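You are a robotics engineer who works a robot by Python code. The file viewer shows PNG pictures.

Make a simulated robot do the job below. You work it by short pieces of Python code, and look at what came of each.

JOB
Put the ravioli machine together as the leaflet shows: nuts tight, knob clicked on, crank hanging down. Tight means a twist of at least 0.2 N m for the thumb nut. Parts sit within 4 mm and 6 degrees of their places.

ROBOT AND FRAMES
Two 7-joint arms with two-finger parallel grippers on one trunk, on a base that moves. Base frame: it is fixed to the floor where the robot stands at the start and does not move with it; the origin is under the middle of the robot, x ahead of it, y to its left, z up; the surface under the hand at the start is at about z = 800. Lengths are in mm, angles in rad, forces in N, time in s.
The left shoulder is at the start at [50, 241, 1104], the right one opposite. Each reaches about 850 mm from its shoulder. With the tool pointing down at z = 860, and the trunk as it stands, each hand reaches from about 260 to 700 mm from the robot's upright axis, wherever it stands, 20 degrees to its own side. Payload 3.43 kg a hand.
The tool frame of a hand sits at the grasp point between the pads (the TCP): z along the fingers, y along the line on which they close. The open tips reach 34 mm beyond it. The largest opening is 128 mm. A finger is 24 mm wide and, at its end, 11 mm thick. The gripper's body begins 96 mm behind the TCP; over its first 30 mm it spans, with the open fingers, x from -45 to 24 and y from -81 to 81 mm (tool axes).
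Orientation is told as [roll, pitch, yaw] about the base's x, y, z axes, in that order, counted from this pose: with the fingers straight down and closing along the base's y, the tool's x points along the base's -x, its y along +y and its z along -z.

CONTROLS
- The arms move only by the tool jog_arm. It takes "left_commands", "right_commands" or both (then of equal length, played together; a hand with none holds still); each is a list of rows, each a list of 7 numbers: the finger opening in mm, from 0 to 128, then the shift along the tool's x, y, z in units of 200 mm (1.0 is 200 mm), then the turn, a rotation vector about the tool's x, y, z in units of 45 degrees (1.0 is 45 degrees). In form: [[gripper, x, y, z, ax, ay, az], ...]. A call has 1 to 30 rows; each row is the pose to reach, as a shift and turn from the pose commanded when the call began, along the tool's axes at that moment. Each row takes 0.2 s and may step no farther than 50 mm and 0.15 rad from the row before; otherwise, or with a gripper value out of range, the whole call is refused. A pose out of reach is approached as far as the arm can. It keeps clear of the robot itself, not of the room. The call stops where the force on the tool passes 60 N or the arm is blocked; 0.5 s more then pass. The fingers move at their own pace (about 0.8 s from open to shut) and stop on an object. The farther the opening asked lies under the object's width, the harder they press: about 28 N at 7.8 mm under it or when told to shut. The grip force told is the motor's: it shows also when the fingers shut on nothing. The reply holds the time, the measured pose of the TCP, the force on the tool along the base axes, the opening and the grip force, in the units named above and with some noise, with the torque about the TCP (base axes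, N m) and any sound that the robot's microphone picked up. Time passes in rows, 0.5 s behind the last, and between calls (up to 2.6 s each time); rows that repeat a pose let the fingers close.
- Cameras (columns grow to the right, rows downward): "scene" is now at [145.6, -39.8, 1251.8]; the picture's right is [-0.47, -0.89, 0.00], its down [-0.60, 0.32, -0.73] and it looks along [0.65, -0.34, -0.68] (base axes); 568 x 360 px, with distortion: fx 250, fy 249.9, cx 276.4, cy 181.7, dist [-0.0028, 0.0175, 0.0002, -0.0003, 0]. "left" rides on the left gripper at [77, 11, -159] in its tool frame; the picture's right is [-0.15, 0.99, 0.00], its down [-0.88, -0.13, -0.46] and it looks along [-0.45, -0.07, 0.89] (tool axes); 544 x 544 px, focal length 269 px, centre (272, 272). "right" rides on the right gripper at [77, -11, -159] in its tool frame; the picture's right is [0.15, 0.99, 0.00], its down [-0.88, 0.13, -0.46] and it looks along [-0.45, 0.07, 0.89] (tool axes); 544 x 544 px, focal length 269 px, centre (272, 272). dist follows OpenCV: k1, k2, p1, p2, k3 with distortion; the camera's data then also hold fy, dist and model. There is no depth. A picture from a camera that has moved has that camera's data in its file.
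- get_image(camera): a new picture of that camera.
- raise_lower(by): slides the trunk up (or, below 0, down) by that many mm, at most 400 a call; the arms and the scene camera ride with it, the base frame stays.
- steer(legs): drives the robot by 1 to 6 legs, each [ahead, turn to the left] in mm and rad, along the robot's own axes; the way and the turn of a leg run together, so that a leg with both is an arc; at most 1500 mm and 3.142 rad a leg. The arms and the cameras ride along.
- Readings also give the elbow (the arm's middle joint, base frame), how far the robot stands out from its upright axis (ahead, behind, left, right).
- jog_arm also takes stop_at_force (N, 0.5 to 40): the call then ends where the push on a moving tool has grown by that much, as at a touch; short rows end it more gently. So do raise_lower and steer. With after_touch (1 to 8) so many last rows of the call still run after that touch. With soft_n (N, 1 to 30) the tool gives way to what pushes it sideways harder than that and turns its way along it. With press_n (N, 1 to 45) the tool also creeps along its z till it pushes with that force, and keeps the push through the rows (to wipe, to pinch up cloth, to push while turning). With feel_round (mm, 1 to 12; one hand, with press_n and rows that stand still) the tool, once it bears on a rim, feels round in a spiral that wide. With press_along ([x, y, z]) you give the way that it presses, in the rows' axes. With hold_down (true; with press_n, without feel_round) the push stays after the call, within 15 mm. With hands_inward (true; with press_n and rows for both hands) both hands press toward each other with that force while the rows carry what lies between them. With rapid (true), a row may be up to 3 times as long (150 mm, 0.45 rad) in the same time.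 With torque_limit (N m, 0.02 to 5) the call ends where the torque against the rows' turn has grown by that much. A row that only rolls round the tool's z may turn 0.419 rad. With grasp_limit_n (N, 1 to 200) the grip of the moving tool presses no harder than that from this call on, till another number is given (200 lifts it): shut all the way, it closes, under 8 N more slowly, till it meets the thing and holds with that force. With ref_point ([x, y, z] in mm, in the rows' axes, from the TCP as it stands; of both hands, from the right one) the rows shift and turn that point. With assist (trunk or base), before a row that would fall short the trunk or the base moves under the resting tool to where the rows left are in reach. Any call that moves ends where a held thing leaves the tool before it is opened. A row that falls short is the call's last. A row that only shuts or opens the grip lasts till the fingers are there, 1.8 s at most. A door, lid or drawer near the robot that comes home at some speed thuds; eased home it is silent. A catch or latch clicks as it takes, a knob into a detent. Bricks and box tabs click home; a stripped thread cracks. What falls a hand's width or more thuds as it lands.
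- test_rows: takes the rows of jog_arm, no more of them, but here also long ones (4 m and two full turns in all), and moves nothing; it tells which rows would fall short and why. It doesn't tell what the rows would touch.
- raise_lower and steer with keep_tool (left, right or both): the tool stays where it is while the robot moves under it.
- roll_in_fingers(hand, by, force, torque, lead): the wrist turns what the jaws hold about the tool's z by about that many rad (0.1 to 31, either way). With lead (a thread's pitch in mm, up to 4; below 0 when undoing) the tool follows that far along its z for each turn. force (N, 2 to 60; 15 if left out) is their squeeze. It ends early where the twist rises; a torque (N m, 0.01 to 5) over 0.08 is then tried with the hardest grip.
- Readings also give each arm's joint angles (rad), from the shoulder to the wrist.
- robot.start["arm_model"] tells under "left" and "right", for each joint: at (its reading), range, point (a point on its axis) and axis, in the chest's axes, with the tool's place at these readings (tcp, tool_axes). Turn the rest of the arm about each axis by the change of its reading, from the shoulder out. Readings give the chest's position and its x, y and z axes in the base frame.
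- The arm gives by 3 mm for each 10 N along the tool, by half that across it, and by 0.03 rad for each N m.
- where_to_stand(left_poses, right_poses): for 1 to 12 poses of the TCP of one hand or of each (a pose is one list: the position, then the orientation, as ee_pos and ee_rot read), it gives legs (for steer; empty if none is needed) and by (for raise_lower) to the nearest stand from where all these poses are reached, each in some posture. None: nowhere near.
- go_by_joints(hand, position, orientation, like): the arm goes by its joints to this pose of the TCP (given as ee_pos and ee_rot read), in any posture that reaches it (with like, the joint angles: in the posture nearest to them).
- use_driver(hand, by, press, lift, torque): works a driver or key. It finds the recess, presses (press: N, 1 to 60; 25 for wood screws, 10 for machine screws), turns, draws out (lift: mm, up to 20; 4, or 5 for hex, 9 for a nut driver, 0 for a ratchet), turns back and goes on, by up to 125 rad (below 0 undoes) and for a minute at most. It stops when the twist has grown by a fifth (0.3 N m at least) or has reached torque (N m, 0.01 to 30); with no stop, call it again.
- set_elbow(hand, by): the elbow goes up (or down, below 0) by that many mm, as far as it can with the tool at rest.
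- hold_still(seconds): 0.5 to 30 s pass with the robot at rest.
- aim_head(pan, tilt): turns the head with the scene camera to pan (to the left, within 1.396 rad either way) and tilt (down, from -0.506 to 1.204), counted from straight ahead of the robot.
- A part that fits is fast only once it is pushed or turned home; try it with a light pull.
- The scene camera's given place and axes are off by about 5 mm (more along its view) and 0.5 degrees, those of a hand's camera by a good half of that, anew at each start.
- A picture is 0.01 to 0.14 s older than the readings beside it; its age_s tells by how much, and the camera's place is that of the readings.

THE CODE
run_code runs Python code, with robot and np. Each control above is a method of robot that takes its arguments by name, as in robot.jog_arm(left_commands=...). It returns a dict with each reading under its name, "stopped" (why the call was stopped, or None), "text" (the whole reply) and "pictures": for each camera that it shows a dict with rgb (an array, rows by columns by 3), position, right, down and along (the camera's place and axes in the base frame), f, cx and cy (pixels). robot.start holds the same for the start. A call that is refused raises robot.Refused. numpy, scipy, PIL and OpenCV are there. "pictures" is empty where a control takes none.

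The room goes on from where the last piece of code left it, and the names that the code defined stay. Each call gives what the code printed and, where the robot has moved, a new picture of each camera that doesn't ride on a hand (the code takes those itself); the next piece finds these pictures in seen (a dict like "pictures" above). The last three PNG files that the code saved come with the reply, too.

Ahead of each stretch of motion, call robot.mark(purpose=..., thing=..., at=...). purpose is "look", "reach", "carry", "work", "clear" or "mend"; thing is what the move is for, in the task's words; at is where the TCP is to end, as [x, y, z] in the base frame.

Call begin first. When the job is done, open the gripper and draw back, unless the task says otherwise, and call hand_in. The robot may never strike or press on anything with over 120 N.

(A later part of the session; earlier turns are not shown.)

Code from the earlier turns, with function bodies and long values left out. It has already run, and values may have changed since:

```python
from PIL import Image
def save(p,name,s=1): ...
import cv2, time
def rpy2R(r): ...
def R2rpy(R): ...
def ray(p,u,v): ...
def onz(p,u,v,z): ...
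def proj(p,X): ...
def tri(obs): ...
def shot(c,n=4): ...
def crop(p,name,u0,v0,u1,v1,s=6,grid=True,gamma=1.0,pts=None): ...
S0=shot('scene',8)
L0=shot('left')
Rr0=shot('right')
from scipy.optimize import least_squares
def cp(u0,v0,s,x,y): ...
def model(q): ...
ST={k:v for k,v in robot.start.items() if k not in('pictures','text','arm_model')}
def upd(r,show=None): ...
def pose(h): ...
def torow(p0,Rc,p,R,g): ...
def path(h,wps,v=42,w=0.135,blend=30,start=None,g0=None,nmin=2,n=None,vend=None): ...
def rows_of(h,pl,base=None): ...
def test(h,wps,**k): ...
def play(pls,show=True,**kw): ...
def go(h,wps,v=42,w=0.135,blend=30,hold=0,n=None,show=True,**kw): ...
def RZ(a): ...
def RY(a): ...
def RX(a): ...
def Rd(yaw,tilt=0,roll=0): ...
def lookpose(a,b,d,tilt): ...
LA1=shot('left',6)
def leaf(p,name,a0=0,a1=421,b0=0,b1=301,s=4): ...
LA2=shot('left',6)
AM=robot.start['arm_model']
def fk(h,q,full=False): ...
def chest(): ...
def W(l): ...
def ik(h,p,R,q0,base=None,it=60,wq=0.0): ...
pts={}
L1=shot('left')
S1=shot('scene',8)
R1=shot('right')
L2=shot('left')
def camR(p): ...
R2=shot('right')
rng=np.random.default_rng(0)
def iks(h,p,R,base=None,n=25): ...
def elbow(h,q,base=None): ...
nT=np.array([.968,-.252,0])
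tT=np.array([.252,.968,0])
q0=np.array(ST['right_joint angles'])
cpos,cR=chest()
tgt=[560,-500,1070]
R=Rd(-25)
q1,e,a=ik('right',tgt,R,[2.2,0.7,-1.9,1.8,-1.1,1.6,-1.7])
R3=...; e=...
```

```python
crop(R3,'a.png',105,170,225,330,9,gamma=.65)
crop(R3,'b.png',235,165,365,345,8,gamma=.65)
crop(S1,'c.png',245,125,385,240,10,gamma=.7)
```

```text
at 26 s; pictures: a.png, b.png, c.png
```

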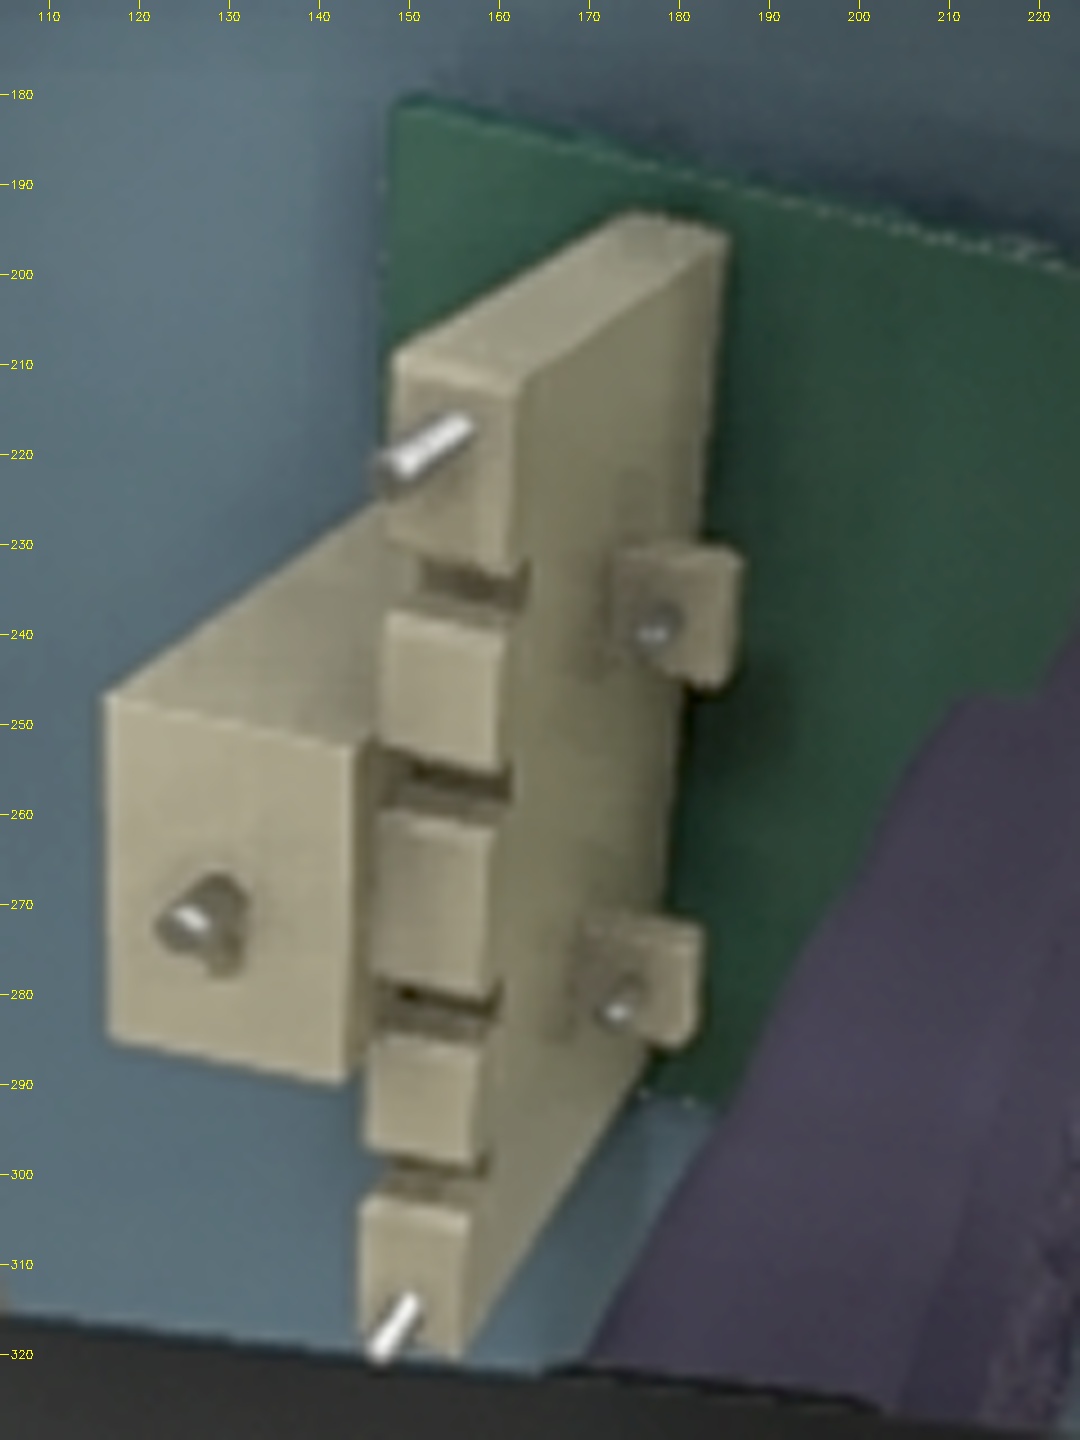

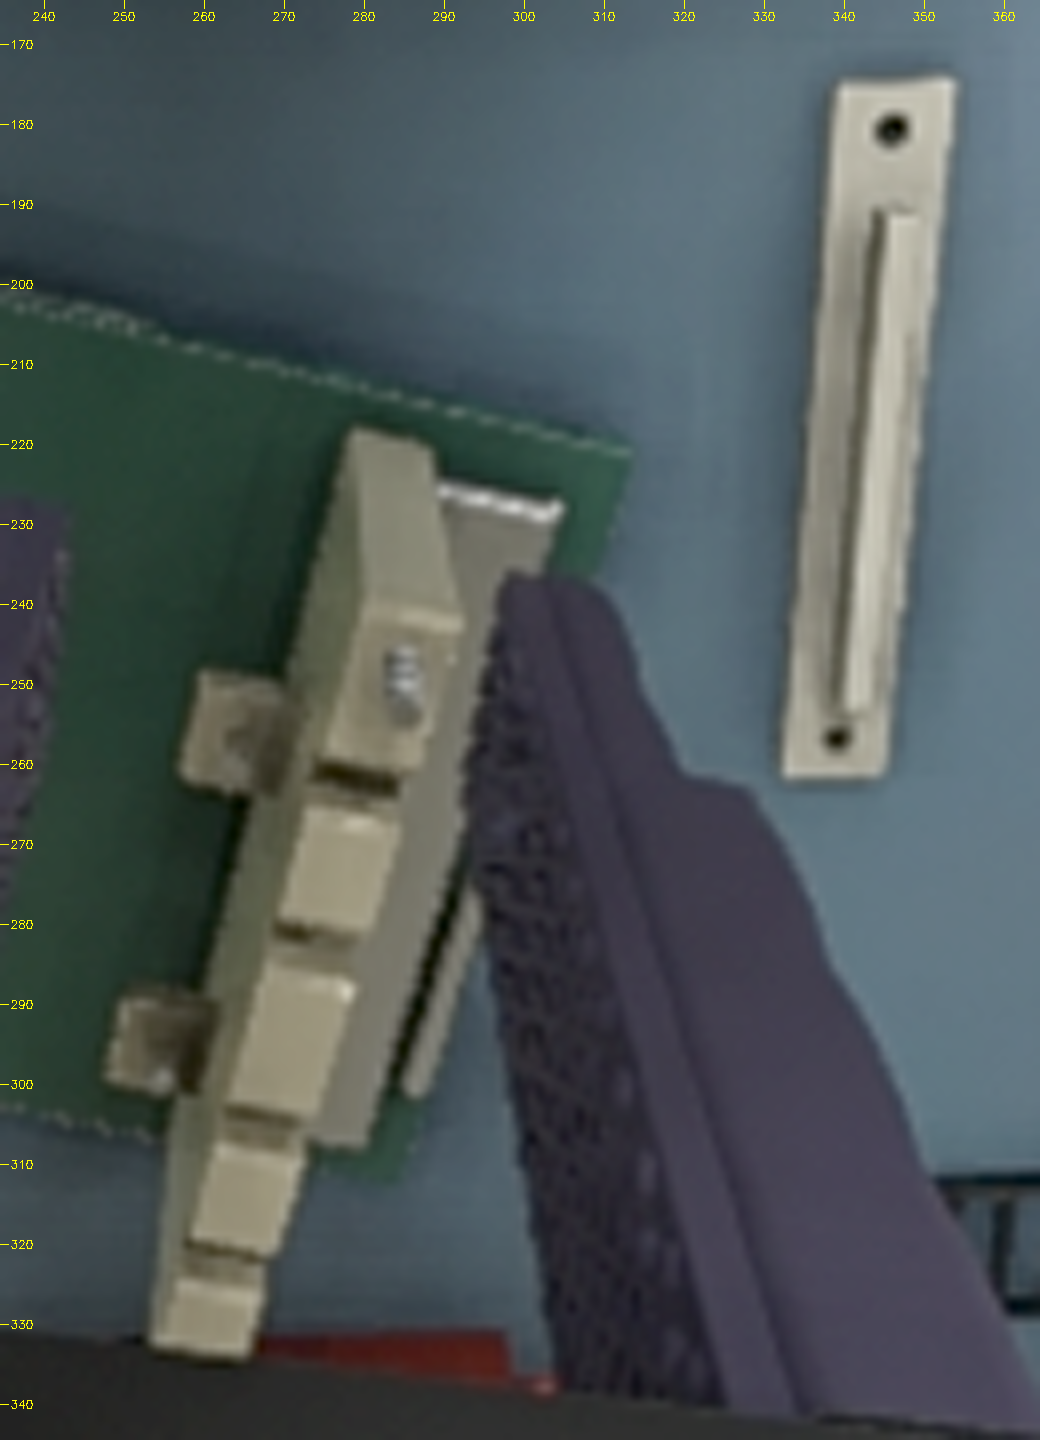

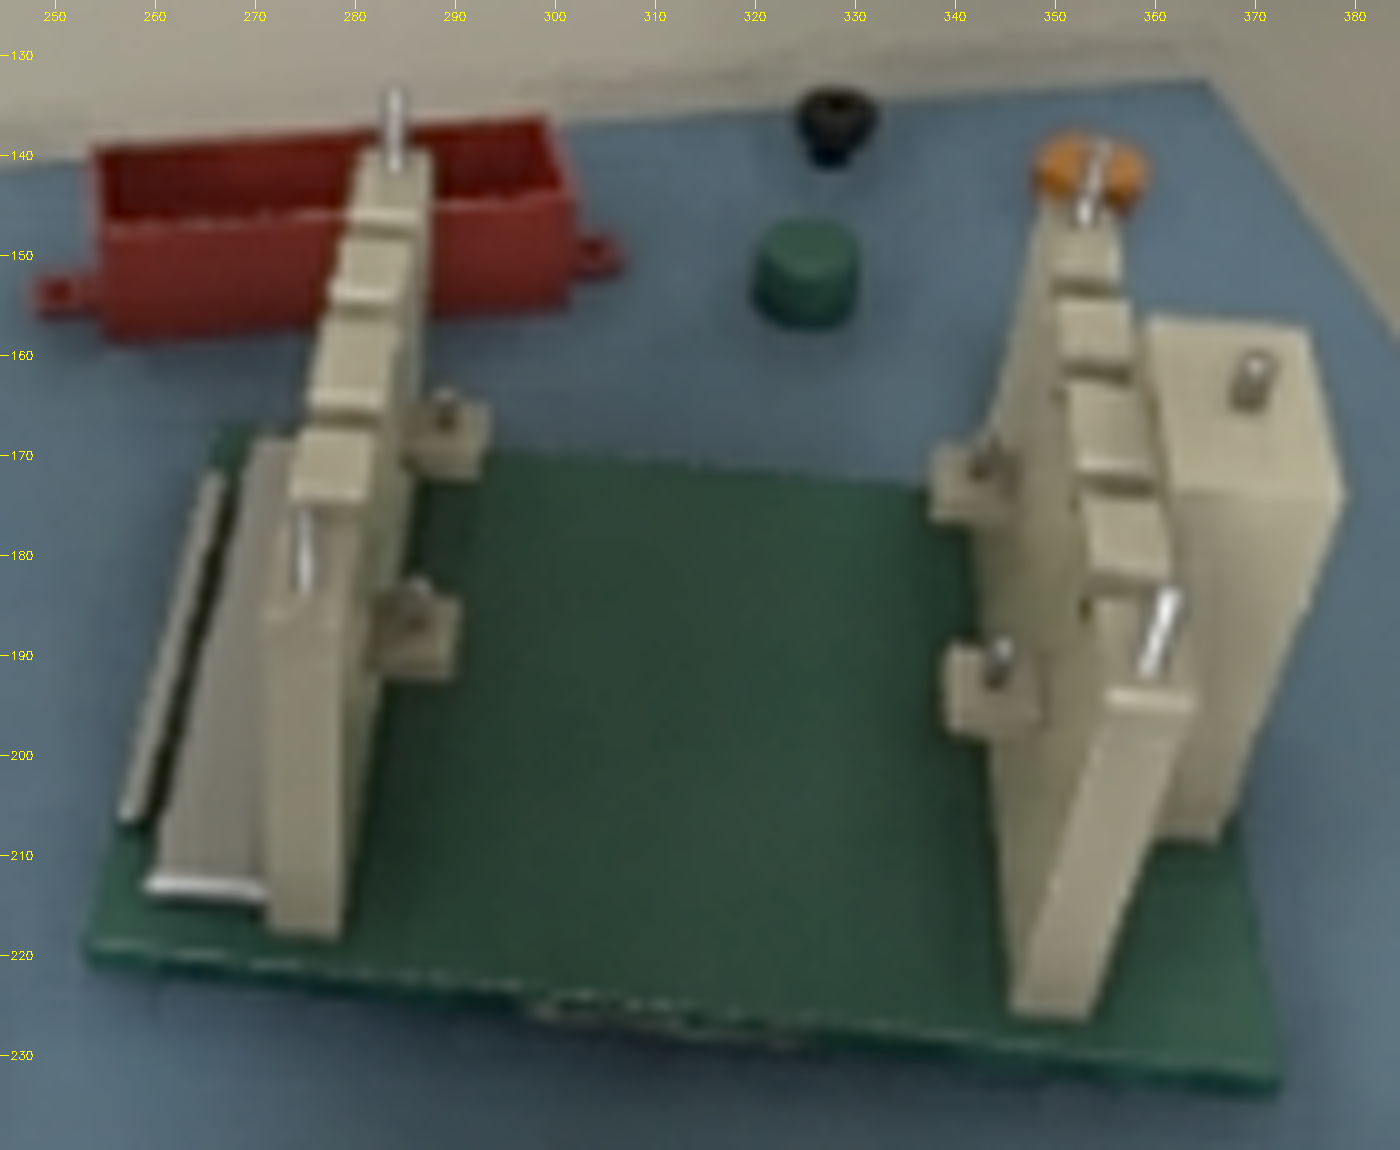

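```python
from scipy.ndimage import map_coordinates, gaussian_filter
PICS=dict(S0=S0,S1=S1,L0=L0,L1=L1,L2=L2,LA1=LA1,LA2=LA2,Rr0=Rr0,R1=R1,R2=R2,R3=R3)
for k,p in PICS.items(): p['cam']={'S':'scene','L':'left','R':'right'}[k[0]]; p['name']=k
PAR={};PRI={}
def par(n,v,s=None,force=False):
    if n not in PAR or force: PAR[n]=float(v); PRI[n]=(float(v),s)
for c,(sr,sp) in dict(right=(.008,3),left=(.008,3),scene=(.012,6)).items():
    for i in range(3): par(f'{c}_r{i}',0,sr); par(f'{c}_t{i}',0,sp)
def cor(p,Q=None):
    Q=PAR if Q is None else Q; c=p['cam']
    if '_R' not in p: p['_R']=camR(p)
    M=p['_R']; o=dict(p)
    o['position']=p['position']+M@np.array([Q[f'{c}_t{i}'] for i in range(3)])
    M2=M@cv2.Rodrigues(np.array([Q[f'{c}_r{i}'] for i in range(3)]))[0]
    o['right'],o['down'],o['along']=M2.T
    return o
def blob(p,u,v,rad=4,r2=None):
    g=p['rgb'].astype(float).sum(2)/3; gs=gaussian_filter(g,1.0)-gaussian_filter(g,3.0)
    u0,v0=int(round(u)),int(round(v))
    if u0<rad+6 or v0<rad+6 or u0>g.shape[1]-rad-7 or v0>g.shape[0]-rad-7: return None
    w=gs[v0-rad:v0+rad+1,u0-rad:u0+rad+1]; j,i=np.unravel_index(w.argmin(),w.shape); u0+=i-rad;v0+=j-rad
    r2=r2 or 3.5; cu,cv_=float(u0),float(v0)
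    for it in range(3):
        a=np.linspace(0,2*np.pi,24,endpoint=False)
        bg=np.median(map_coordinates(g,[cv_+r2*np.sin(a),cu+r2*np.cos(a)],order=1))
        yy,xx=np.mgrid[-r2:r2+.01:.25,-r2:r2+.01:.25]; m=xx**2+yy**2<=r2*r2
        val=map_coordinates(g,[cv_+yy,cu+xx],order=1); d=bg-val
        ww=np.clip(d-0.3*d[m].max(),0,0.4*d[m].max())*m
        cu+=(ww*xx).sum()/ww.sum(); cv_+=(ww*yy).sum()/ww.sum()
    return cu,cv_
def montage(items,name,hw=10,s=6,cols=12):
    ims=[]
    for lab,p,u,v in items:
        M=np.array([[s,0,(hw-u)*s],[0,s,(hw-v)*s]],float)
        im=cv2.warpAffine((255*(p['rgb']/255.)**.7).astype(np.uint8),M,(2*hw*s,2*hw*s),flags=cv2.INTER_CUBIC)
        cv2.drawMarker(im,(hw*s,hw*s),(0,255,0),cv2.MARKER_CROSS,7,1); cv2.putText(im,lab,(2,11),0,.38,(255,255,0),1); ims.append(im)
    while len(ims)%cols: ims.append(ims[0]*0)
    Image.fromarray(np.vstack([np.hstack(ims[i:i+cols]) for i in range(0,len(ims),cols)])).save(name)
H0={'g2':onz(R3,421.5,45.5,810),'g3':onz(R3,179.5,115,810),'s2a':onz(R3,346,180.5,805),'s2b':onz(R3,339,256.5,805),'s1a':onz(R3,516.5,33,805),'c1a':onz(R3,468,102.5,805),
 'g1':onz(Rr0,423,287,810),'s1b':onz(L0,234.5,229,805),'c1b':onz(L0,223,262,805),'n4':onz(R2,418.7,216,820),'capA':onz(R2,382.7,236,805),'g4':onz(R1,159,283,810)}
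items=[]
for n,X in H0.items():
    for k,p in PICS.items():
        if k in('LA1','LA2') or (X-p['position'])@p['along']<50: continue
        u,v=proj(p,X)
        if p['cam']!='scene' and v>335: continue
        b=blob(p,u,v,5)
        if b: items.append((f'{len(items)} {n} {k}',p,*b))
montage(items,'a.png')
```

```text
at 26 s; pictures: a.png
```

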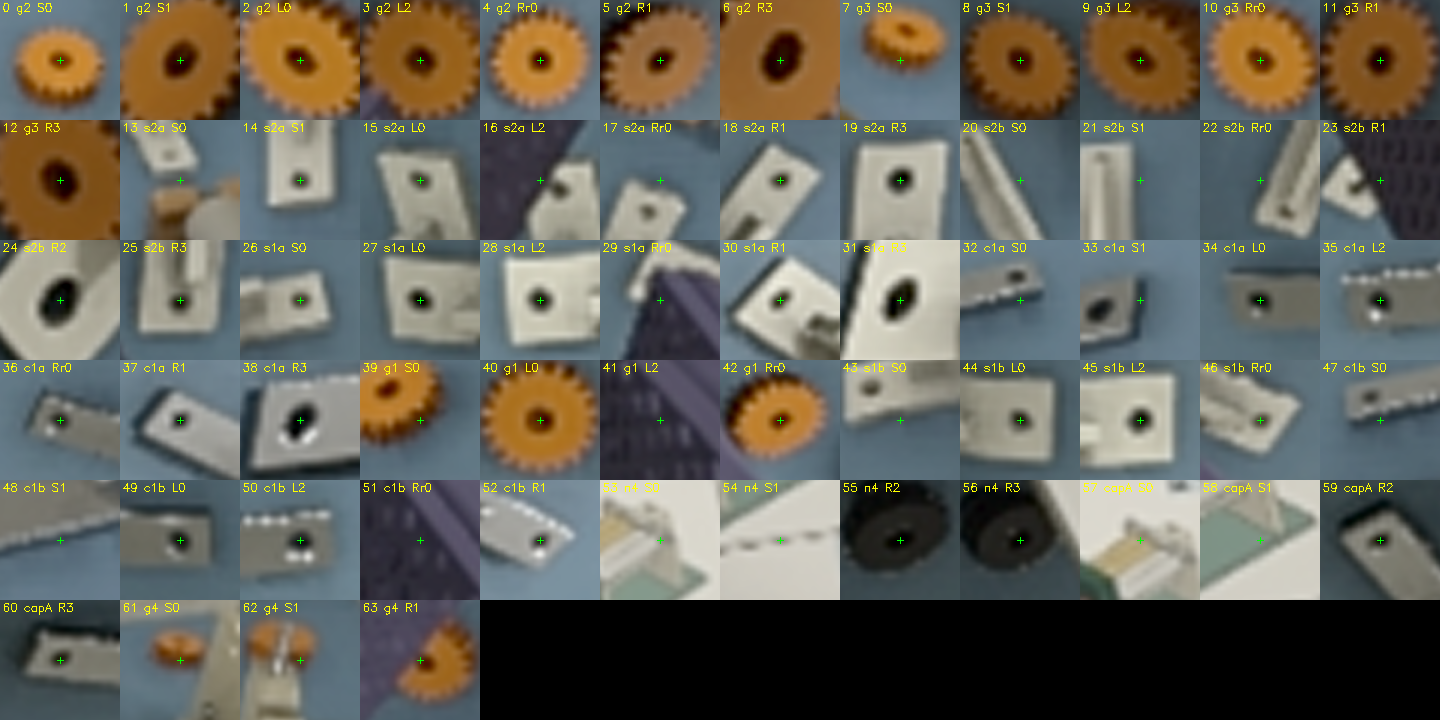

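```python
OBS=[]  # (pic, fn(Q)->X, u, v, sigma, label)
def P3(n,zn=None): return lambda Q:np.array([Q[n+'_x'],Q[n+'_y'],Q[n+'_z'] if zn is None else Q['tz']+Q[zn]])
par('tz',800,10)
ZN={'g':'h_gear','s':'h_scr','c':'h_cap','n':'h_nut'}
par('h_gear',10,4);par('h_scr',5,2);par('h_cap',5,2);par('h_nut',18,5)
for i in [0,1,2,3,4,5,6,8,9,10,11,12,14,15,18,19,24,25,26,27,28,30,31,34,35,36,37,38,40,42,44,45,49,50,52,55,56,59,60]:
    lab,p,u,v=items[i]; n=lab.split()[1]
    par(n+'_x',H0[n][0],50);par(n+'_y',H0[n][1],50)
    OBS.append((p,P3(n,ZN[n[0]]),u,v,.3 if n[0]=='g' else .45,lab))
# nominal mounts
def mount(sg):
    a=np.radians(8.5)*sg; t=np.radians(27.1)
    right=np.array([np.sin(a),np.cos(a),0]); b=np.array([-np.cos(a),np.sin(a),0]); z=np.array([0,0,1.])
    return np.array([right,b*np.cos(t)-z*np.sin(t),b*np.sin(t)+z*np.cos(t)]).T
MR={'right':mount(1),'left':mount(-1)}; MT={'right':np.array([76.7,-10.5,-158.8]),'left':np.array([76.9,10.3,-158.7])}
print(MR['right'].round(4))
def toolof(p):
    R=camR(p)@MR[p['cam']].T; return p['position']-R@MT[p['cam']],R
def TP(p,f):
    o,R=toolof(p); return lambda Q:o+R@np.array(f(Q))
par('fx',11.5,1);par('fz',34,.5)
def solve(names=None,obs=None,extra=None,verbose=True,fs=1.5):
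    obs=OBS if obs is None else obs
    names=list(PAR) if names is None else names
    pics={id(o[0]):o[0] for o in obs}
    def res(x):
        Q=dict(PAR);Q.update(zip(names,x)); cp_={k:cor(p,Q) for k,p in pics.items()}
        r=[(proj(cp_[id(p)],f(Q))-[u,v])/s for p,f,u,v,s,l in obs]
        if extra: r.append(extra(Q))
        r=np.concatenate(r) if r else np.zeros(0)
        r=np.sign(r)*fs*np.sqrt(np.log1p((r/fs)**2))
        return np.r_[r,[(Q[n]-PRI[n][0])/PRI[n][1] for n in names if PRI[n][1]]]
    x0=np.array([PAR[n] for n in names]); sc=np.array([.003 if ('_r' in n or 'yaw' in n) else 1 for n in names])
    s=least_squares(res,x0,x_scale=sc,max_nfev=25); PAR.update(zip(names,map(float,s.x)))
    sd=np.sqrt(np.diag(np.linalg.pinv(s.jac.T@s.jac)))
    if verbose:
        print('cost',round(s.cost,1),'n',len(s.fun)); print('; '.join(f"{n}={PAR[n]:.4f}±{e:.4f}" if ('_r' in n or 'yaw' in n) else f"{n}={PAR[n]:.1f}±{e:.1f}" for n,e in zip(names,sd)))
    return s
def resid(obs=None,th=0):
    print('; '.join(f"{l}:{np.round(proj(cor(p),f(PAR))-[u,v],1)}" for p,f,u,v,s,l in (OBS if obs is None else obs) if np.abs(proj(cor(p),f(PAR))-[u,v]).max()>th))
solve(); resid()
crop(R3,'a.png',215,215,325,275,12,gamma=.5); crop(L0,'b.png',150,230,210,290,12,gamma=.5); crop(L0,'c.png',335,205,395,265,12,gamma=.5)
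```

```text
[[ 0.15 -0.88 -0.45]
 [ 0.99  0.13  0.07]
 [ 0.   -0.46  0.89]]
cost 19.3 n 125
right_r0=0.0014±0.0024; right_t0=3.9±1.2; right_r1=0.0014±0.0016; right_t1=2.2±1.7; right_r2=-0.0027±0.0014; right_t2=-2.5±1.3; left_r0=-0.0039±0.0047; left_t0=3.7±1.5; left_r1=0.0062±0.0033; left_t1=1.3±2.1; left_r2=0.0043±0.0022; left_t2=-0.2±1.7; scene_r0=0.0012±0.0059; scene_t0=4.1±4.0; scene_r1=0.0044±0.0067; scene_t1=-0.6±3.1; scene_r2=-0.0008±0.0042; scene_t2=0.7±1.5; tz=803.5±2.2; h_gear=9.6±1.4; h_scr=4.2±1.3; h_cap=6.2±1.3; h_nut=17.5±2.6; g2_x=445.1±0.7; g2_y=-271.8±0.8; g3_x=429.1±0.7; g3_y=-587.5±0.8; s2a_x=578.2±0.8; s2a_y=-384.1±0.9; s2b_x=699.9±0.7; s2b_y=-415.5±0.9; s1a_x=464.7±0.8; s1a_y=-157.3±0.9; c1a_x=523.2±0.7; c1a_y=-212.4±0.9; g1_x=536.4±1.0; g1_y=18.8±1.0; s1b_x=494.6±1.0; s1b_y=-35.2±1.1; c1b_x=549.6±1.0; c1b_y=-67.3±1.1; n4_x=858.2±1.7; n4_y=-220.6±2.0; capA_x=926.2±1.2; capA_y=-234.6±1.2; fx=11.5±1.0; fz=34.0±0.5
0 g2 S0:[-0.1  0.1]; 1 g2 S1:[0. 0.]; 2 g2 L0:[ 0.2 -0.1]; 3 g2 L2:[-0.1  0.5]; 4 g2 Rr0:[-0.1  0.5]; 5 g2 R1:[-0.1 -0.2]; 6 g2 R3:[-0.  -0.2]; 8 g3 S1:[ 0. -0.]; 9 g3 L2:[-1.1  1.3]; 10 g3 Rr0:[0.1 0.2]; 11 g3 R1:[-0.  -0.6]; 12 g3 R3:[ 0.1 -0. ]; 14 s2a S1:[-0.  -0.1]; 15 s2a L0:[0.2 0.1]; 18 s2a R1:[-0.  -0.2]; 19 s2a R3:[-0.1 -0.1]; 24 s2b R2:[ 0.2 -0. ]; 25 s2b R3:[-0.1  0.4]; 26 s1a S0:[ 0.1 -0.2]; 27 s1a L0:[ 0.1 -0.3]; 28 s1a L2:[-0.1  0.1]; 30 s1a R1:[ 0.1 -0.1]; 31 s1a R3:[0.1 0.2]; 34 c1a L0:[ 0.1 -0.4]; 35 c1a L2:[-0.1  0.3]; 36 c1a Rr0:[-0.1  0.4]; 37 c1a R1:[ 0.1 -0.2]; 38 c1a R3:[0. 0.]; 40 g1 L0:[ 0.1 -1.6]; 42 g1 Rr0:[-0.1  0.1]; 44 s1b L0:[ 0.  -0.3]; 45 s1b L2:[0.  0.2]; 49 c1b L0:[ 0.  -0.6]; 50 c1b L2:[-0.   0.1]; 52 c1b R1:[-0.1  0.2]; 55 n4 R2:[0.  0.1]; 56 n4 R3:[-0.1 -0. ]; 59 capA R2:[-0.   0.2]; 60 capA R3:[-0.1 -0.2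]
at 26 s; pictures: a.png, b.png, c.png
```

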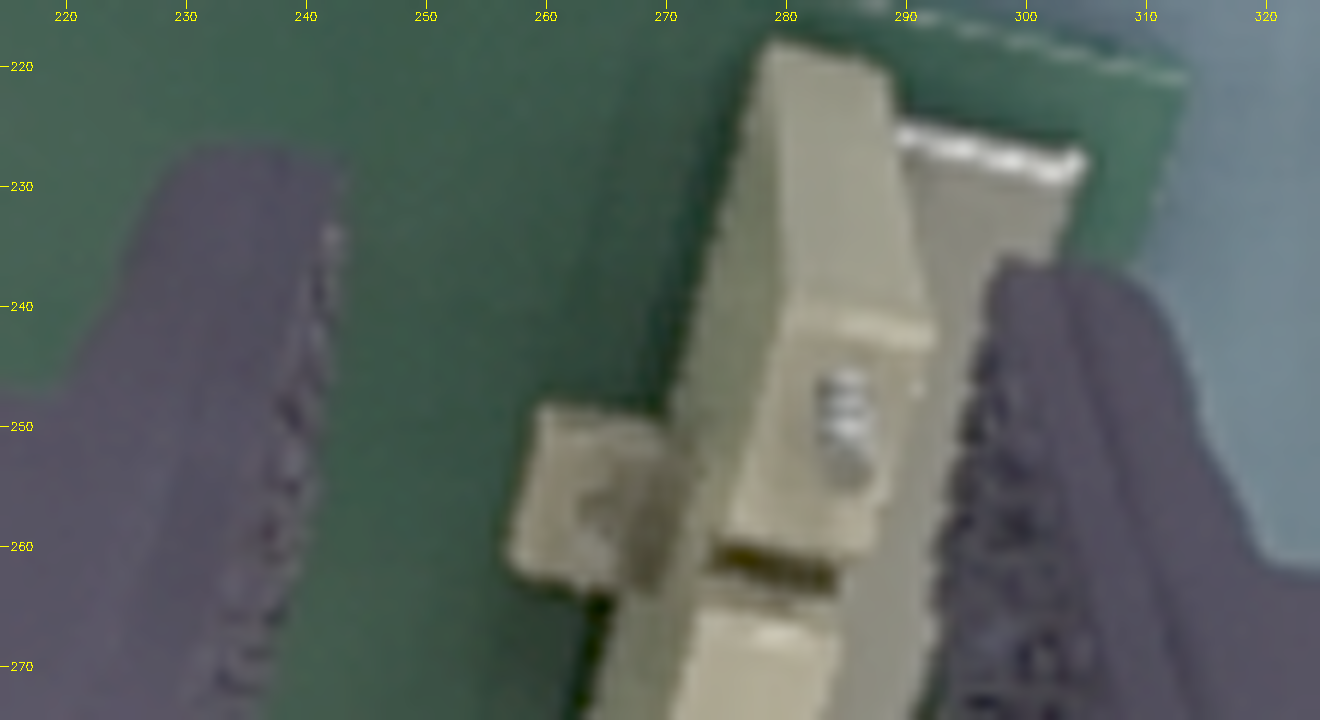

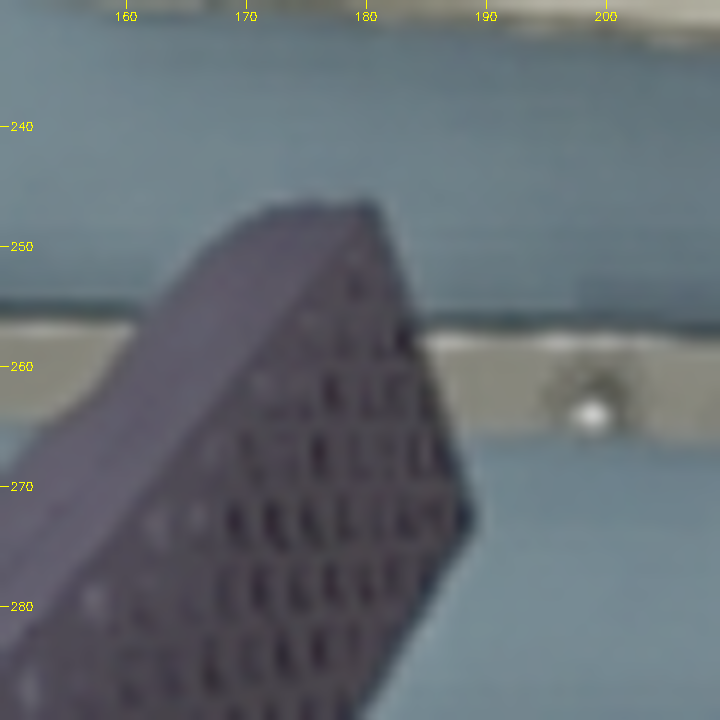

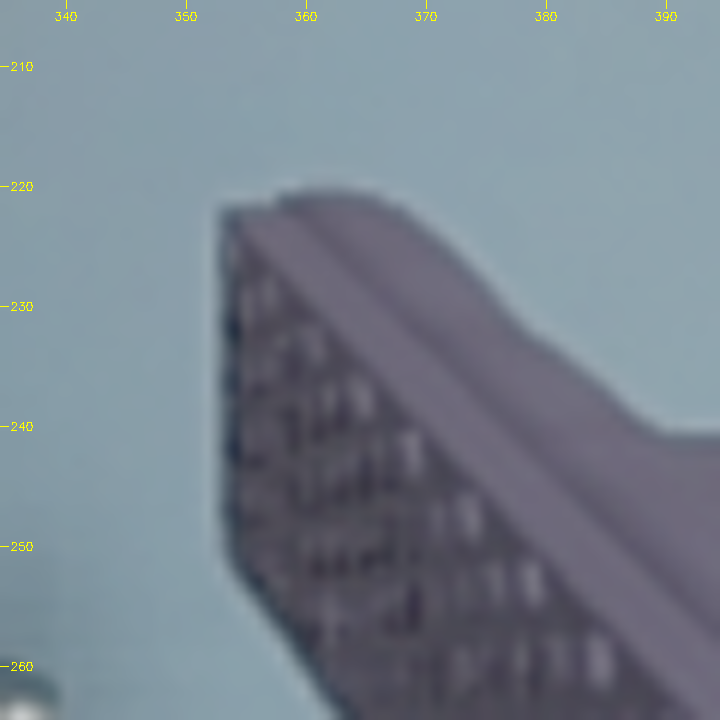

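```python
par('fe',0,.3)
for p,w,sy,sx,u,v in [(R1,128,-1,1,183.7,218.8),(R1,128,-1,-1,183.7,248.7),(R1,128,1,1,353.8,243.8),(R1,128,1,-1,345.7,270.3),(R3,40,-1,1,243.5,227.5),(R3,40,1,1,297.5,235.5),
   (L0,128,-1,1,180.8,245.8),(L0,128,-1,-1,189.3,272.8),(L0,128,1,1,352.6,221.5),(L0,128,1,-1,353.2,251.3)]:
    OBS.append((p,TP(p,lambda Q,w=w,sx=sx,sy=sy:[sx*Q['fx'],sy*(w/2+Q['fe']),Q['fz']]),u,v,.4,f'tip{p["name"]}{w}{sy}{sx}'))
for n,v,s in [('F_x',645,30),('F_y',-603,30),('F_yaw',np.radians(-120),.1),('xi',72.5,4),('xo',88.5,4),('yw',82,4),('hw',105,10),('hb',10,3),('xb0',-129,6),('xb1',131,6),('yb',91.5,4),('xh',123,4),('yh',28,3),('hh',115,10),
   ('y1',19.5,2),('y2',49.5,2),('wn',4.5,1.5),('dn',9,3),('xl',54,3),('yl',34.5,2),('wl',10,2),('hl',60,10),('tl',5,2),('xp',64,2),('xg0',-116,4),('yg',78,4),('hg',15,3),('xr0',-126,3),('xr1',-121,3),('yr',60,4)]: par(n,v,s)
def Fm(Q=None):
    Q=PAR if Q is None else Q; c,s=np.cos(Q['F_yaw']),np.sin(Q['F_yaw'])
    return np.array([Q['F_x'],Q['F_y'],Q['tz']]),np.array([[c,-s,0],[s,c,0],[0,0,1]])
def FW(x,y=None,z=None,Q=None):
    o,M=Fm(Q); return o+np.array(x if y is None else [x,y,z],float)@M.T
def WF(X):
    o,M=Fm(); return (np.array(X,float)-o)@M
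def FP(s):
    c=compile('('+s+')','','eval'); return lambda Q:FW(eval(c,{},Q),Q=Q)
FO=[]
for p,(u0,v0,s),L in [(R3,(105,170,9),{'xb1,-yb,hb':(390,103),'xo,-yw,hb':(628,210),'xi,-yw,hb':(730,235),'xo,-yw,hw':(392,350),'xi,-yw,hw':(525,378),'xh,-yh,hh':(103,692),'xo,-yh,hh':(355,742),'xh,yh,hh':(108,1040),'xo,yh,hh':(345,1085),'xl,-yl-wl,hl':(738,558),'xl,yl-wl,hl':(698,928)}),
  (R3,(235,165,8),{'xb0,-yb,hb':(632,452),'-xi,-yw,hb':(352,428),'-xo,-yw,hb':(432,445),'-xi,-yw,hw':(365,600),'-xo,-yw,hw':(462,617),'-xl,-yl-wl,hl':(200,675),'-xl,-yl+wl,hl':(178,780),'xg0,-yg,hg':(563,515),'xg0,yg,hg':(365,1147),'xb0,yb,hb':(398,1185)}),
  (R1,(190,140,7),{'xb1,-yb,hb':(521,137),'xb1,yb,hb':(80,628),'xh,-yh,hh':(328,420),'xo,-yh,hh':(438,524),'xh,yh,hh':(160,598),'xo,yh,hh':(277,697),'xo,-yw,hb':(606,272),'xi,-yw,hw':(668,385),'xo,yw,hw':(138,830),'-xi,-yw,hb':(1004,685),'-xi,yw,hb':(600,1040),'-xi,yw,hw':(608,1215),'xl,-yl-wl,hl':(598,518),'xl,-yl+wl,hl':(545,577),'xl,yl-wl,hl':(420,700),'xl,yl+wl,hl':(366,758)}),
  (R2,(0,0,5),{'-xi,yw,hw':(1002,213),'-xo,yw,hw':(1080,312),'xb0,yb,hb':(1260,382),'xg0,yg,hg':(1265,297)}),
  (S1,(245,125,10),{'xb0,-yb,hb':(85,940),'xb1,-yb,hb':(1280,1073),'-xo,-yw,hb':(266,935),'-xi,-yw,hb':(341,941),'xi,-yw,hb':(1010,1017),'xo,-yw,hb':(1088,1023),'xh,-yh,hh':(1347,495),'xh,yh,hh':(1307,328),'xo,yh,hh':(1147,315),'xg0,-yg,hg':(146,878),'xl,-yl+wl,hl':(943,643),'-xl,-yl+wl,hl':(460,598)})]:
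    for k,(x,y) in L.items(): FO.append((p,FP(k),*cp(u0,v0,s,x,y),.6,p['name']+':'+k))
OBS+=FO
solve(); resid(th=.6)
```

```text
cost 48.0 n 282
right_r0=0.0055±0.0012; right_t0=0.8±0.3; right_r1=0.0054±0.0008; right_t1=2.6±0.4; right_r2=-0.0012±0.0010; right_t2=-1.2±0.6; left_r0=-0.0047±0.0026; left_t0=4.0±0.5; left_r1=0.0034±0.0018; left_t1=-1.5±0.6; left_r2=0.0008±0.0017; left_t2=1.4±0.7; scene_r0=-0.0009±0.0050; scene_t0=5.3±3.2; scene_r1=0.0037±0.0054; scene_t1=-0.4±2.7; scene_r2=-0.0017±0.0029; scene_t2=1.1±1.0; tz=803.3±1.4; h_gear=8.8±1.2; h_scr=3.7±1.2; h_cap=5.5±1.2; h_nut=15.1±2.4; g2_x=443.9±0.4; g2_y=-272.4±0.4; g3_x=428.1±0.4; g3_y=-588.3±0.5; s2a_x=577.2±0.6; s2a_y=-384.9±0.6; s2b_x=700.1±0.5; s2b_y=-417.1±0.5; s1a_x=463.2±0.5; s1a_y=-157.6±0.6; c1a_x=522.0±0.5; c1a_y=-212.9±0.5; g1_x=535.6±0.9; g1_y=17.9±0.6; s1b_x=492.2±0.9; s1b_y=-35.9±0.7; c1b_x=547.7±0.8; c1b_y=-67.8±0.7; n4_x=858.9±1.5; n4_y=-220.4±1.8; capA_x=925.6±1.0; capA_y=-235.8±0.9; fx=11.8±0.1; fz=33.5±0.5; fe=0.6±0.2; F_x=637.4±0.4; F_y=-603.0±0.3; F_yaw=-2.0960±0.0017; xi=73.0±0.3; xo=89.2±0.3; yw=83.4±0.3; hw=108.3±1.4; hb=11.0±1.4; xb0=-128.5±0.5; xb1=128.5±0.7; yb=91.6±0.4; xh=123.0±0.5; yh=28.2±0.4; hh=117.0±1.3; y1=19.5±2.0; y2=49.5±2.0; wn=4.5±1.5; dn=9.0±3.0; xl=53.4±0.4; yl=34.2±0.4; wl=11.0±0.4; hl=60.8±1.5; tl=5.0±2.0; xp=64.0±2.0; xg0=-117.1±0.6; yg=78.5±0.6; hg=17.4±1.7; xr0=-126.0±3.0; xr1=-121.0±3.0; yr=60.0±4.0
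3 g2 L2:[-0.2  0.9]; 9 g3 L2:[-1.1  1.2]; 25 s2b R3:[-0.2  1.3]; 35 c1a L2:[-0.2  0.9]; 40 g1 L0:[ 0.1 -0.8]; 49 c1b L0:[ 0.  -0.6]; 50 c1b L2:[0.1 0.6]; R3:xb1,-yb,hb:[ 0.8 -0.1]; R3:xo,-yh,hh:[0.1 0.7]; R3:xl,-yl-wl,hl:[0.3 0.7]; R3:xl,yl-wl,hl:[0.2 1.1]; R3:xg0,yg,hg:[-0.3  0.7]; R3:xb0,yb,hb:[-0.4  0.9]; R1:xh,-yh,hh:[-0.6 -0.7]; R1:xo,yw,hw:[-0.5  1. ]; R1:-xi,-yw,hb:[-0.2 -0.9]; R1:xl,-yl-wl,hl:[ 0.8 -0.4]; R2:xg0,yg,hg:[ 0.9 -0.2]
at 26 s; pictures: none, as the robot has not moved
```

```python
for k,w in dict(L0=128,L1=128,L2=128,LA1=128,LA2=128,Rr0=128,R1=128,R2=40,R3=40).items(): PICS[k]['w']=w
# a model is fn(Q)->(o,M,prims); prims: ('b',x0,x1,y0,y1,z0,z1[,use]) or ('c',axis,c1,c2,r,a0,a1[,use])
def frame_model(Q):
    g=type('o',(),Q); P=[('b',g.xb0,g.xb1,-g.yb,g.yb,0,g.hb)]
    ys=[-g.yw,-g.y2-g.wn,-g.y2+g.wn,-g.y1-g.wn,-g.y1+g.wn,g.y1-g.wn,g.y1+g.wn,g.y2-g.wn,g.y2+g.wn,g.yw]
    for s in(-1,1):
        a,b=sorted([s*g.xi,s*g.xo]); P.append(('b',a,b,-g.yw,g.yw,g.hb,g.hw-g.dn,'notop'))
        for i in range(0,10,2): P.append(('b',a,b,ys[i],ys[i+1],g.hw-g.dn,g.hw,'nobot'))
        a,b=sorted([s*g.xi,s*g.xl])
        for t in(-1,1):
            P.append(('b',a,b,t*g.yl-g.wl,t*g.yl+g.wl,g.hl-g.tl,g.hl))
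            P.append(('c',2,s*g.xp,t*g.yl,2.5,g.hl,g.hl+g.lp,'no'))
            P.append(('c',2,s*(g.xi+g.xo)/2,t*g.ys,2.5,g.hw,g.hw+g.ls,'no'))
    P+=[('b',g.xo,g.xh,-g.yh,g.yh,g.hb,g.hh),('b',g.xg0,-g.xo,-g.yg,g.yg,g.hb,g.hg),('b',g.xr0,g.xr1,-g.yr,g.yr,g.hb,g.hg),('c',2,g.xk,0,3.5,g.hh,g.hh+g.lk,'no')]
    return (*Fm(Q),P)
for n,v,s in[('lp',9,3),('ls',21,4),('ys',74.5,2),('xk',107,3),('lk',12,3)]: par(n,v,s)
def prim_edges(pr,camloc):
    "returns list of (A,B) segments in object frame, fixed count per prim"
    if pr[0]=='b':
        x0,x1,y0,y1,z0,z1=pr[1:7]; E=[]; fl=pr[7] if len(pr)>7 else ''
        for z in(z0,z1):
            if (z is z0 and 'nobot' in fl) or (z is z1 and 'notop' in fl): continue
            E+=[((x0,y0,z),(x1,y0,z)),((x0,y1,z),(x1,y1,z)),((x0,y0,z),(x0,y1,z)),((x1,y0,z),(x1,y1,z))]
        E+=[((x,y,z0),(x,y,z1)) for x in(x0,x1) for y in(y0,y1)]
        return np.array(E,float)
    _,ax,c1,c2,r,a0,a1=pr[:7]; fl=pr[7] if len(pr)>7 else ''
    i,j=[k for k in range(3) if k!=ax]
    def pt(t,a):
        X=np.zeros(np.shape(t)+(3,));X[...,i]=c1+r*np.cos(t);X[...,j]=c2+r*np.sin(t);X[...,ax]=a;return X
    d=np.array([camloc[i]-c1,camloc[j]-c2]); ph=np.arctan2(d[1],d[0]); al=np.arccos(min(1,r/max(np.linalg.norm(d),1e-6)))
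    t=np.linspace(0,2*np.pi,25); E=[]
    if 'hole' not in fl: E+=[np.array([[pt(ph+s*al,a0),pt(ph+s*al,a1)] for s in(-1,1)])]
    for k,a in enumerate((a0,a1)):
        if ('hole' in fl or 'nobot' in fl) and k==0: continue
        if 'notop' in fl and k==1: continue
        E.append(np.stack([pt(t[:-1],a),pt(t[1:],a)],1))
    return np.concatenate(E)
def hit(prims,c,X,eps=.35):
    "is the segment c->X blocked by prims (object frame)"
    D=X-c; L=np.linalg.norm(D,axis=1); out=np.zeros(len(X),bool); D=np.where(np.abs(D)<1e-9,1e-9,D)
    for pr in prims:
        if pr[0]=='b':
            lo=np.array(pr[1:7:2])+eps; hi=np.array(pr[2:7:2])-eps
            t1=(lo-c)/D;t2=(hi-c)/D; tn=np.minimum(t1,t2).max(1); tf=np.maximum(t1,t2).min(1)
        else:
            if len(pr)>7 and 'hole' in pr[7]: continue
            _,ax,c1,c2,r,a0,a1=pr[:7]; i,j=[k for k in range(3) if k!=ax]
            o=np.array([c[i]-c1,c[j]-c2]); d=D[:,[i,j]]; A=(d*d).sum(1);B=d@o;C=o@o-(r-eps)**2; dis=B*B-A*C
            sq=np.sqrt(np.maximum(dis,0)); ta=(a0+eps-c[ax])/D[:,ax]; tb=(a1-eps-c[ax])/D[:,ax]
            tn=np.maximum((-B-sq)/A,np.minimum(ta,tb)); tf=np.where(dis>0,np.minimum((-B+sq)/A,np.maximum(ta,tb)),-9)
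        out|=(tn<tf)&(tn<1)&(tf>0)
    return out
def grip_prims(w): return [('b',-14,14,w/2-1,w/2+14,-10,35),('b',-14,14,-w/2-14,-w/2+1,-10,35),('b',-15,15,w/2-1,w/2+20,-96,5),('b',-15,15,-w/2-20,-w/2+1,-96,5),('b',-45,26,-95,95,-130,-94)]
def seg_world(model,Q,p,use=True):
    o,M,P=model(Q); cl=(p['position']-o)@M
    E=np.concatenate([prim_edges(pr,cl) for pr in P if not(use and len(pr)>7 and pr[7]=='no')])
    return o+E@M.T
def visible(X,p,models,Q,occ=()):
    pc=cor(p,Q); v=np.ones(len(X),bool)
    for m in models:
        o,M,P=m(Q); v&=~hit(P,(pc['position']-o)@M,(X-o)@M)
    G=list(occ)+([(*toolof(p),p['w'])] if 'w' in p else [])
    for o,M,w in G: v&=~hit(grip_prims(w),(pc['position']-o)@M,(X-o)@M,0)
    uv=np.atleast_2d(proj(pc,X)); H,Wd=p['rgb'].shape[:2]
    return v&(uv[:,0]>4)&(uv[:,1]>4)&(uv[:,0]<Wd-5)&(uv[:,1]<H-5)&((X-pc['position'])@pc['along']>20)
def find_edges(model,p,others=(),rng_=2.5,thr=5,step=2.0,occ=()):
    E=seg_world(model,PAR,p); pc=cor(p); ii=[];ff=[]
    a=np.atleast_2d(proj(pc,E[:,0]));b=np.atleast_2d(proj(pc,E[:,1])); Ls=np.minimum(np.linalg.norm(b-a,axis=1),600)
    for k,L in enumerate(Ls):
        if L>6: f=np.linspace(2/L,1-2/L,max(1,int((L-4)/step)+1))
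        else: f=[.5]
        ii+=[k]*len(f); ff+=list(f)
    ii=np.array(ii);ff=np.array(ff); X=E[ii,0]+(E[ii,1]-E[ii,0])*ff[:,None]
    v=visible(X,p,[model,*others],PAR,occ)&(Ls[ii]>.3); ii=ii[v];ff=ff[v];X=X[v]
    if len(ii)<2: return None
    uv=proj(pc,X); t=(b-a)[ii]; t/=np.linalg.norm(t,axis=1)[:,None]; nn=np.c_[-t[:,1],t[:,0]]
    if '_g' not in p: p['_g']=gaussian_filter(255*(p['rgb']/255.)**.9,(.5,.5,0))
    ss=np.arange(-rng_-.5,rng_+.51,.25); prof=0
    for tt in(-.7,0,.7):
        S=uv[:,None]+nn[:,None]*ss[None,:,None]+t[:,None]*tt
        prof=prof+np.stack([map_coordinates(p['_g'][...,c],[S[...,1],S[...,0]],order=3,mode='nearest') for c in range(3)],-1)/3
    G=np.linalg.norm(prof[:,4:]-prof[:,:-4],axis=2)/1.73; sm=ss[2:-2]
    pk=(G[:,1:-1]>=G[:,2:])&(G[:,1:-1]>=G[:,:-2]); sc=np.where(pk,G[:,1:-1]*np.exp(-.5*(sm[1:-1]/rng_)**2),0)
    j=sc.argmax(1)+1; r=np.arange(len(j)); g0,g1,g2=G[r,j-1],G[r,j],G[r,j+1]
    d=sm[j]+.25*.5*(g0-g2)/np.minimum(g0-2*g1+g2,-1e-6); ok=(sc.max(1)>thr)
    return dict(model=model,p=p,ii=ii[ok],ff=ff[ok],uv=(uv+nn*d[:,None])[ok],n=nn[ok],sig=(.6+6/g1)[ok])
def edge_res(ES,Q):
    out=[]
    for e in ES:
        if e is None or len(e['ii'])<2: continue
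        E=seg_world(e['model'],Q,e['p']); X=E[e['ii'],0]+(E[e['ii'],1]-E[e['ii'],0])*e['ff'][:,None]
        out.append(((proj(cor(e['p'],Q),X)-e['uv'])*e['n']).sum(1)/e['sig'])
    return np.concatenate(out)
def overlay(p,models,name,box=None,s=None,gamma=.7,occ=(),pts=None,pad=12,allvis=False,ret=False):
    pc=cor(p); segs=[]
    for mi,m in enumerate(models):
        E=seg_world(m,PAR,p,False); n=np.maximum(1,(np.linalg.norm(E[:,1]-E[:,0],axis=1)/1.5).astype(int))
        X=np.concatenate([e[0]+(e[1]-e[0])*np.linspace(0,1,k+1)[:,None] for e,k in zip(E,n)])
        v=visible(X,p,[] if allvis else models,PAR,occ); segs.append(np.atleast_2d(proj(pc,X[v])))
    if box is None:
        A=segs[0]; box=(int(max(0,A[:,0].min()-pad)),int(max(0,A[:,1].min()-pad)),int(min(p['rgb'].shape[1],A[:,0].max()+pad)),int(min(p['rgb'].shape[0],A[:,1].max()+pad)))
    u0,v0,u1,v1=box; s=s or max(2,min(12,int(1400/max(u1-u0,v1-v0))))
    crop(p,name,u0,v0,u1,v1,s,gamma=gamma,pts=None if pts is None else proj(pc,pts)); im=np.array(Image.open(name))
    for A,col in zip(segs,[(255,0,0),(0,255,255),(255,0,255),(0,255,0),(255,255,0)]*5):
        for q in A: cv2.circle(im,(int((q[0]-u0+.5)*s),int((q[1]-v0+.5)*s)),1,col,-1)
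    Image.fromarray(im).save(name); print(name,'box',box,'s',s)
FN=['F_x','F_y','F_yaw','xi','xo','yw','hw','hb','xb0','xb1','yb','xh','yh','hh','y1','y2','wn','xl','yl','wl','hl','xg0','yg','hg','xr0','xr1','yr']
t0=time.time()
for it in range(2):
    ES=[find_edges(frame_model,p,rng_=2 if it==0 else 1.5) for p in(R1,R2,R3,S1)]
    solve(FN,obs=FO,extra=lambda Q:edge_res(ES,Q),fs=.8)
print(time.time()-t0)
overlay(R3,[frame_model],'a.png');overlay(R1,[frame_model],'b.png');overlay(S1,[frame_model],'c.png')
```

```text
cost 286.2 n 2502
F_x=637.4±0.1; F_y=-602.9±0.1; F_yaw=-2.0963±0.0006; xi=73.0±0.1; xo=89.2±0.1; yw=83.3±0.1; hw=107.6±0.2; hb=11.2±0.3; xb0=-128.0±0.1; xb1=129.3±0.2; yb=91.9±0.1; xh=122.9±0.2; yh=28.2±0.2; hh=117.0±0.3; y1=19.2±0.2; y2=49.7±0.2; wn=4.6±0.1; xl=53.4±0.2; yl=34.5±0.2; wl=10.8±0.2; hl=60.9±0.4; xg0=-117.3±0.1; yg=78.6±0.2; hg=15.8±0.6; xr0=-127.2±0.2; xr1=-122.4±0.1; yr=61.2±0.7
cost 207.1 n 2470
F_x=637.3±0.1; F_y=-602.8±0.1; F_yaw=-2.0961±0.0006; xi=73.0±0.1; xo=89.2±0.1; yw=83.1±0.1; hw=107.5±0.2; hb=11.5±0.3; xb0=-128.0±0.1; xb1=129.3±0.2; yb=92.1±0.1; xh=122.9±0.1; yh=28.1±0.2; hh=117.1±0.3; y1=19.1±0.2; y2=49.6±0.1; wn=4.4±0.1; xl=53.4±0.2; yl=34.5±0.2; wl=10.6±0.2; hl=61.4±0.4; xg0=-117.4±0.1; yg=78.6±0.3; hg=15.0±0.6; xr0=-127.4±0.2; xr1=-122.7±0.1; yr=61.7±0.6
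7.267786502838135
a.png box (104, 167, 325, 329) s 6
b.png box (188, 145, 361, 331) s 7
c.png box (241, 121, 391, 247) s 9
at 26 s; pictures: a.png, b.png, c.png
```

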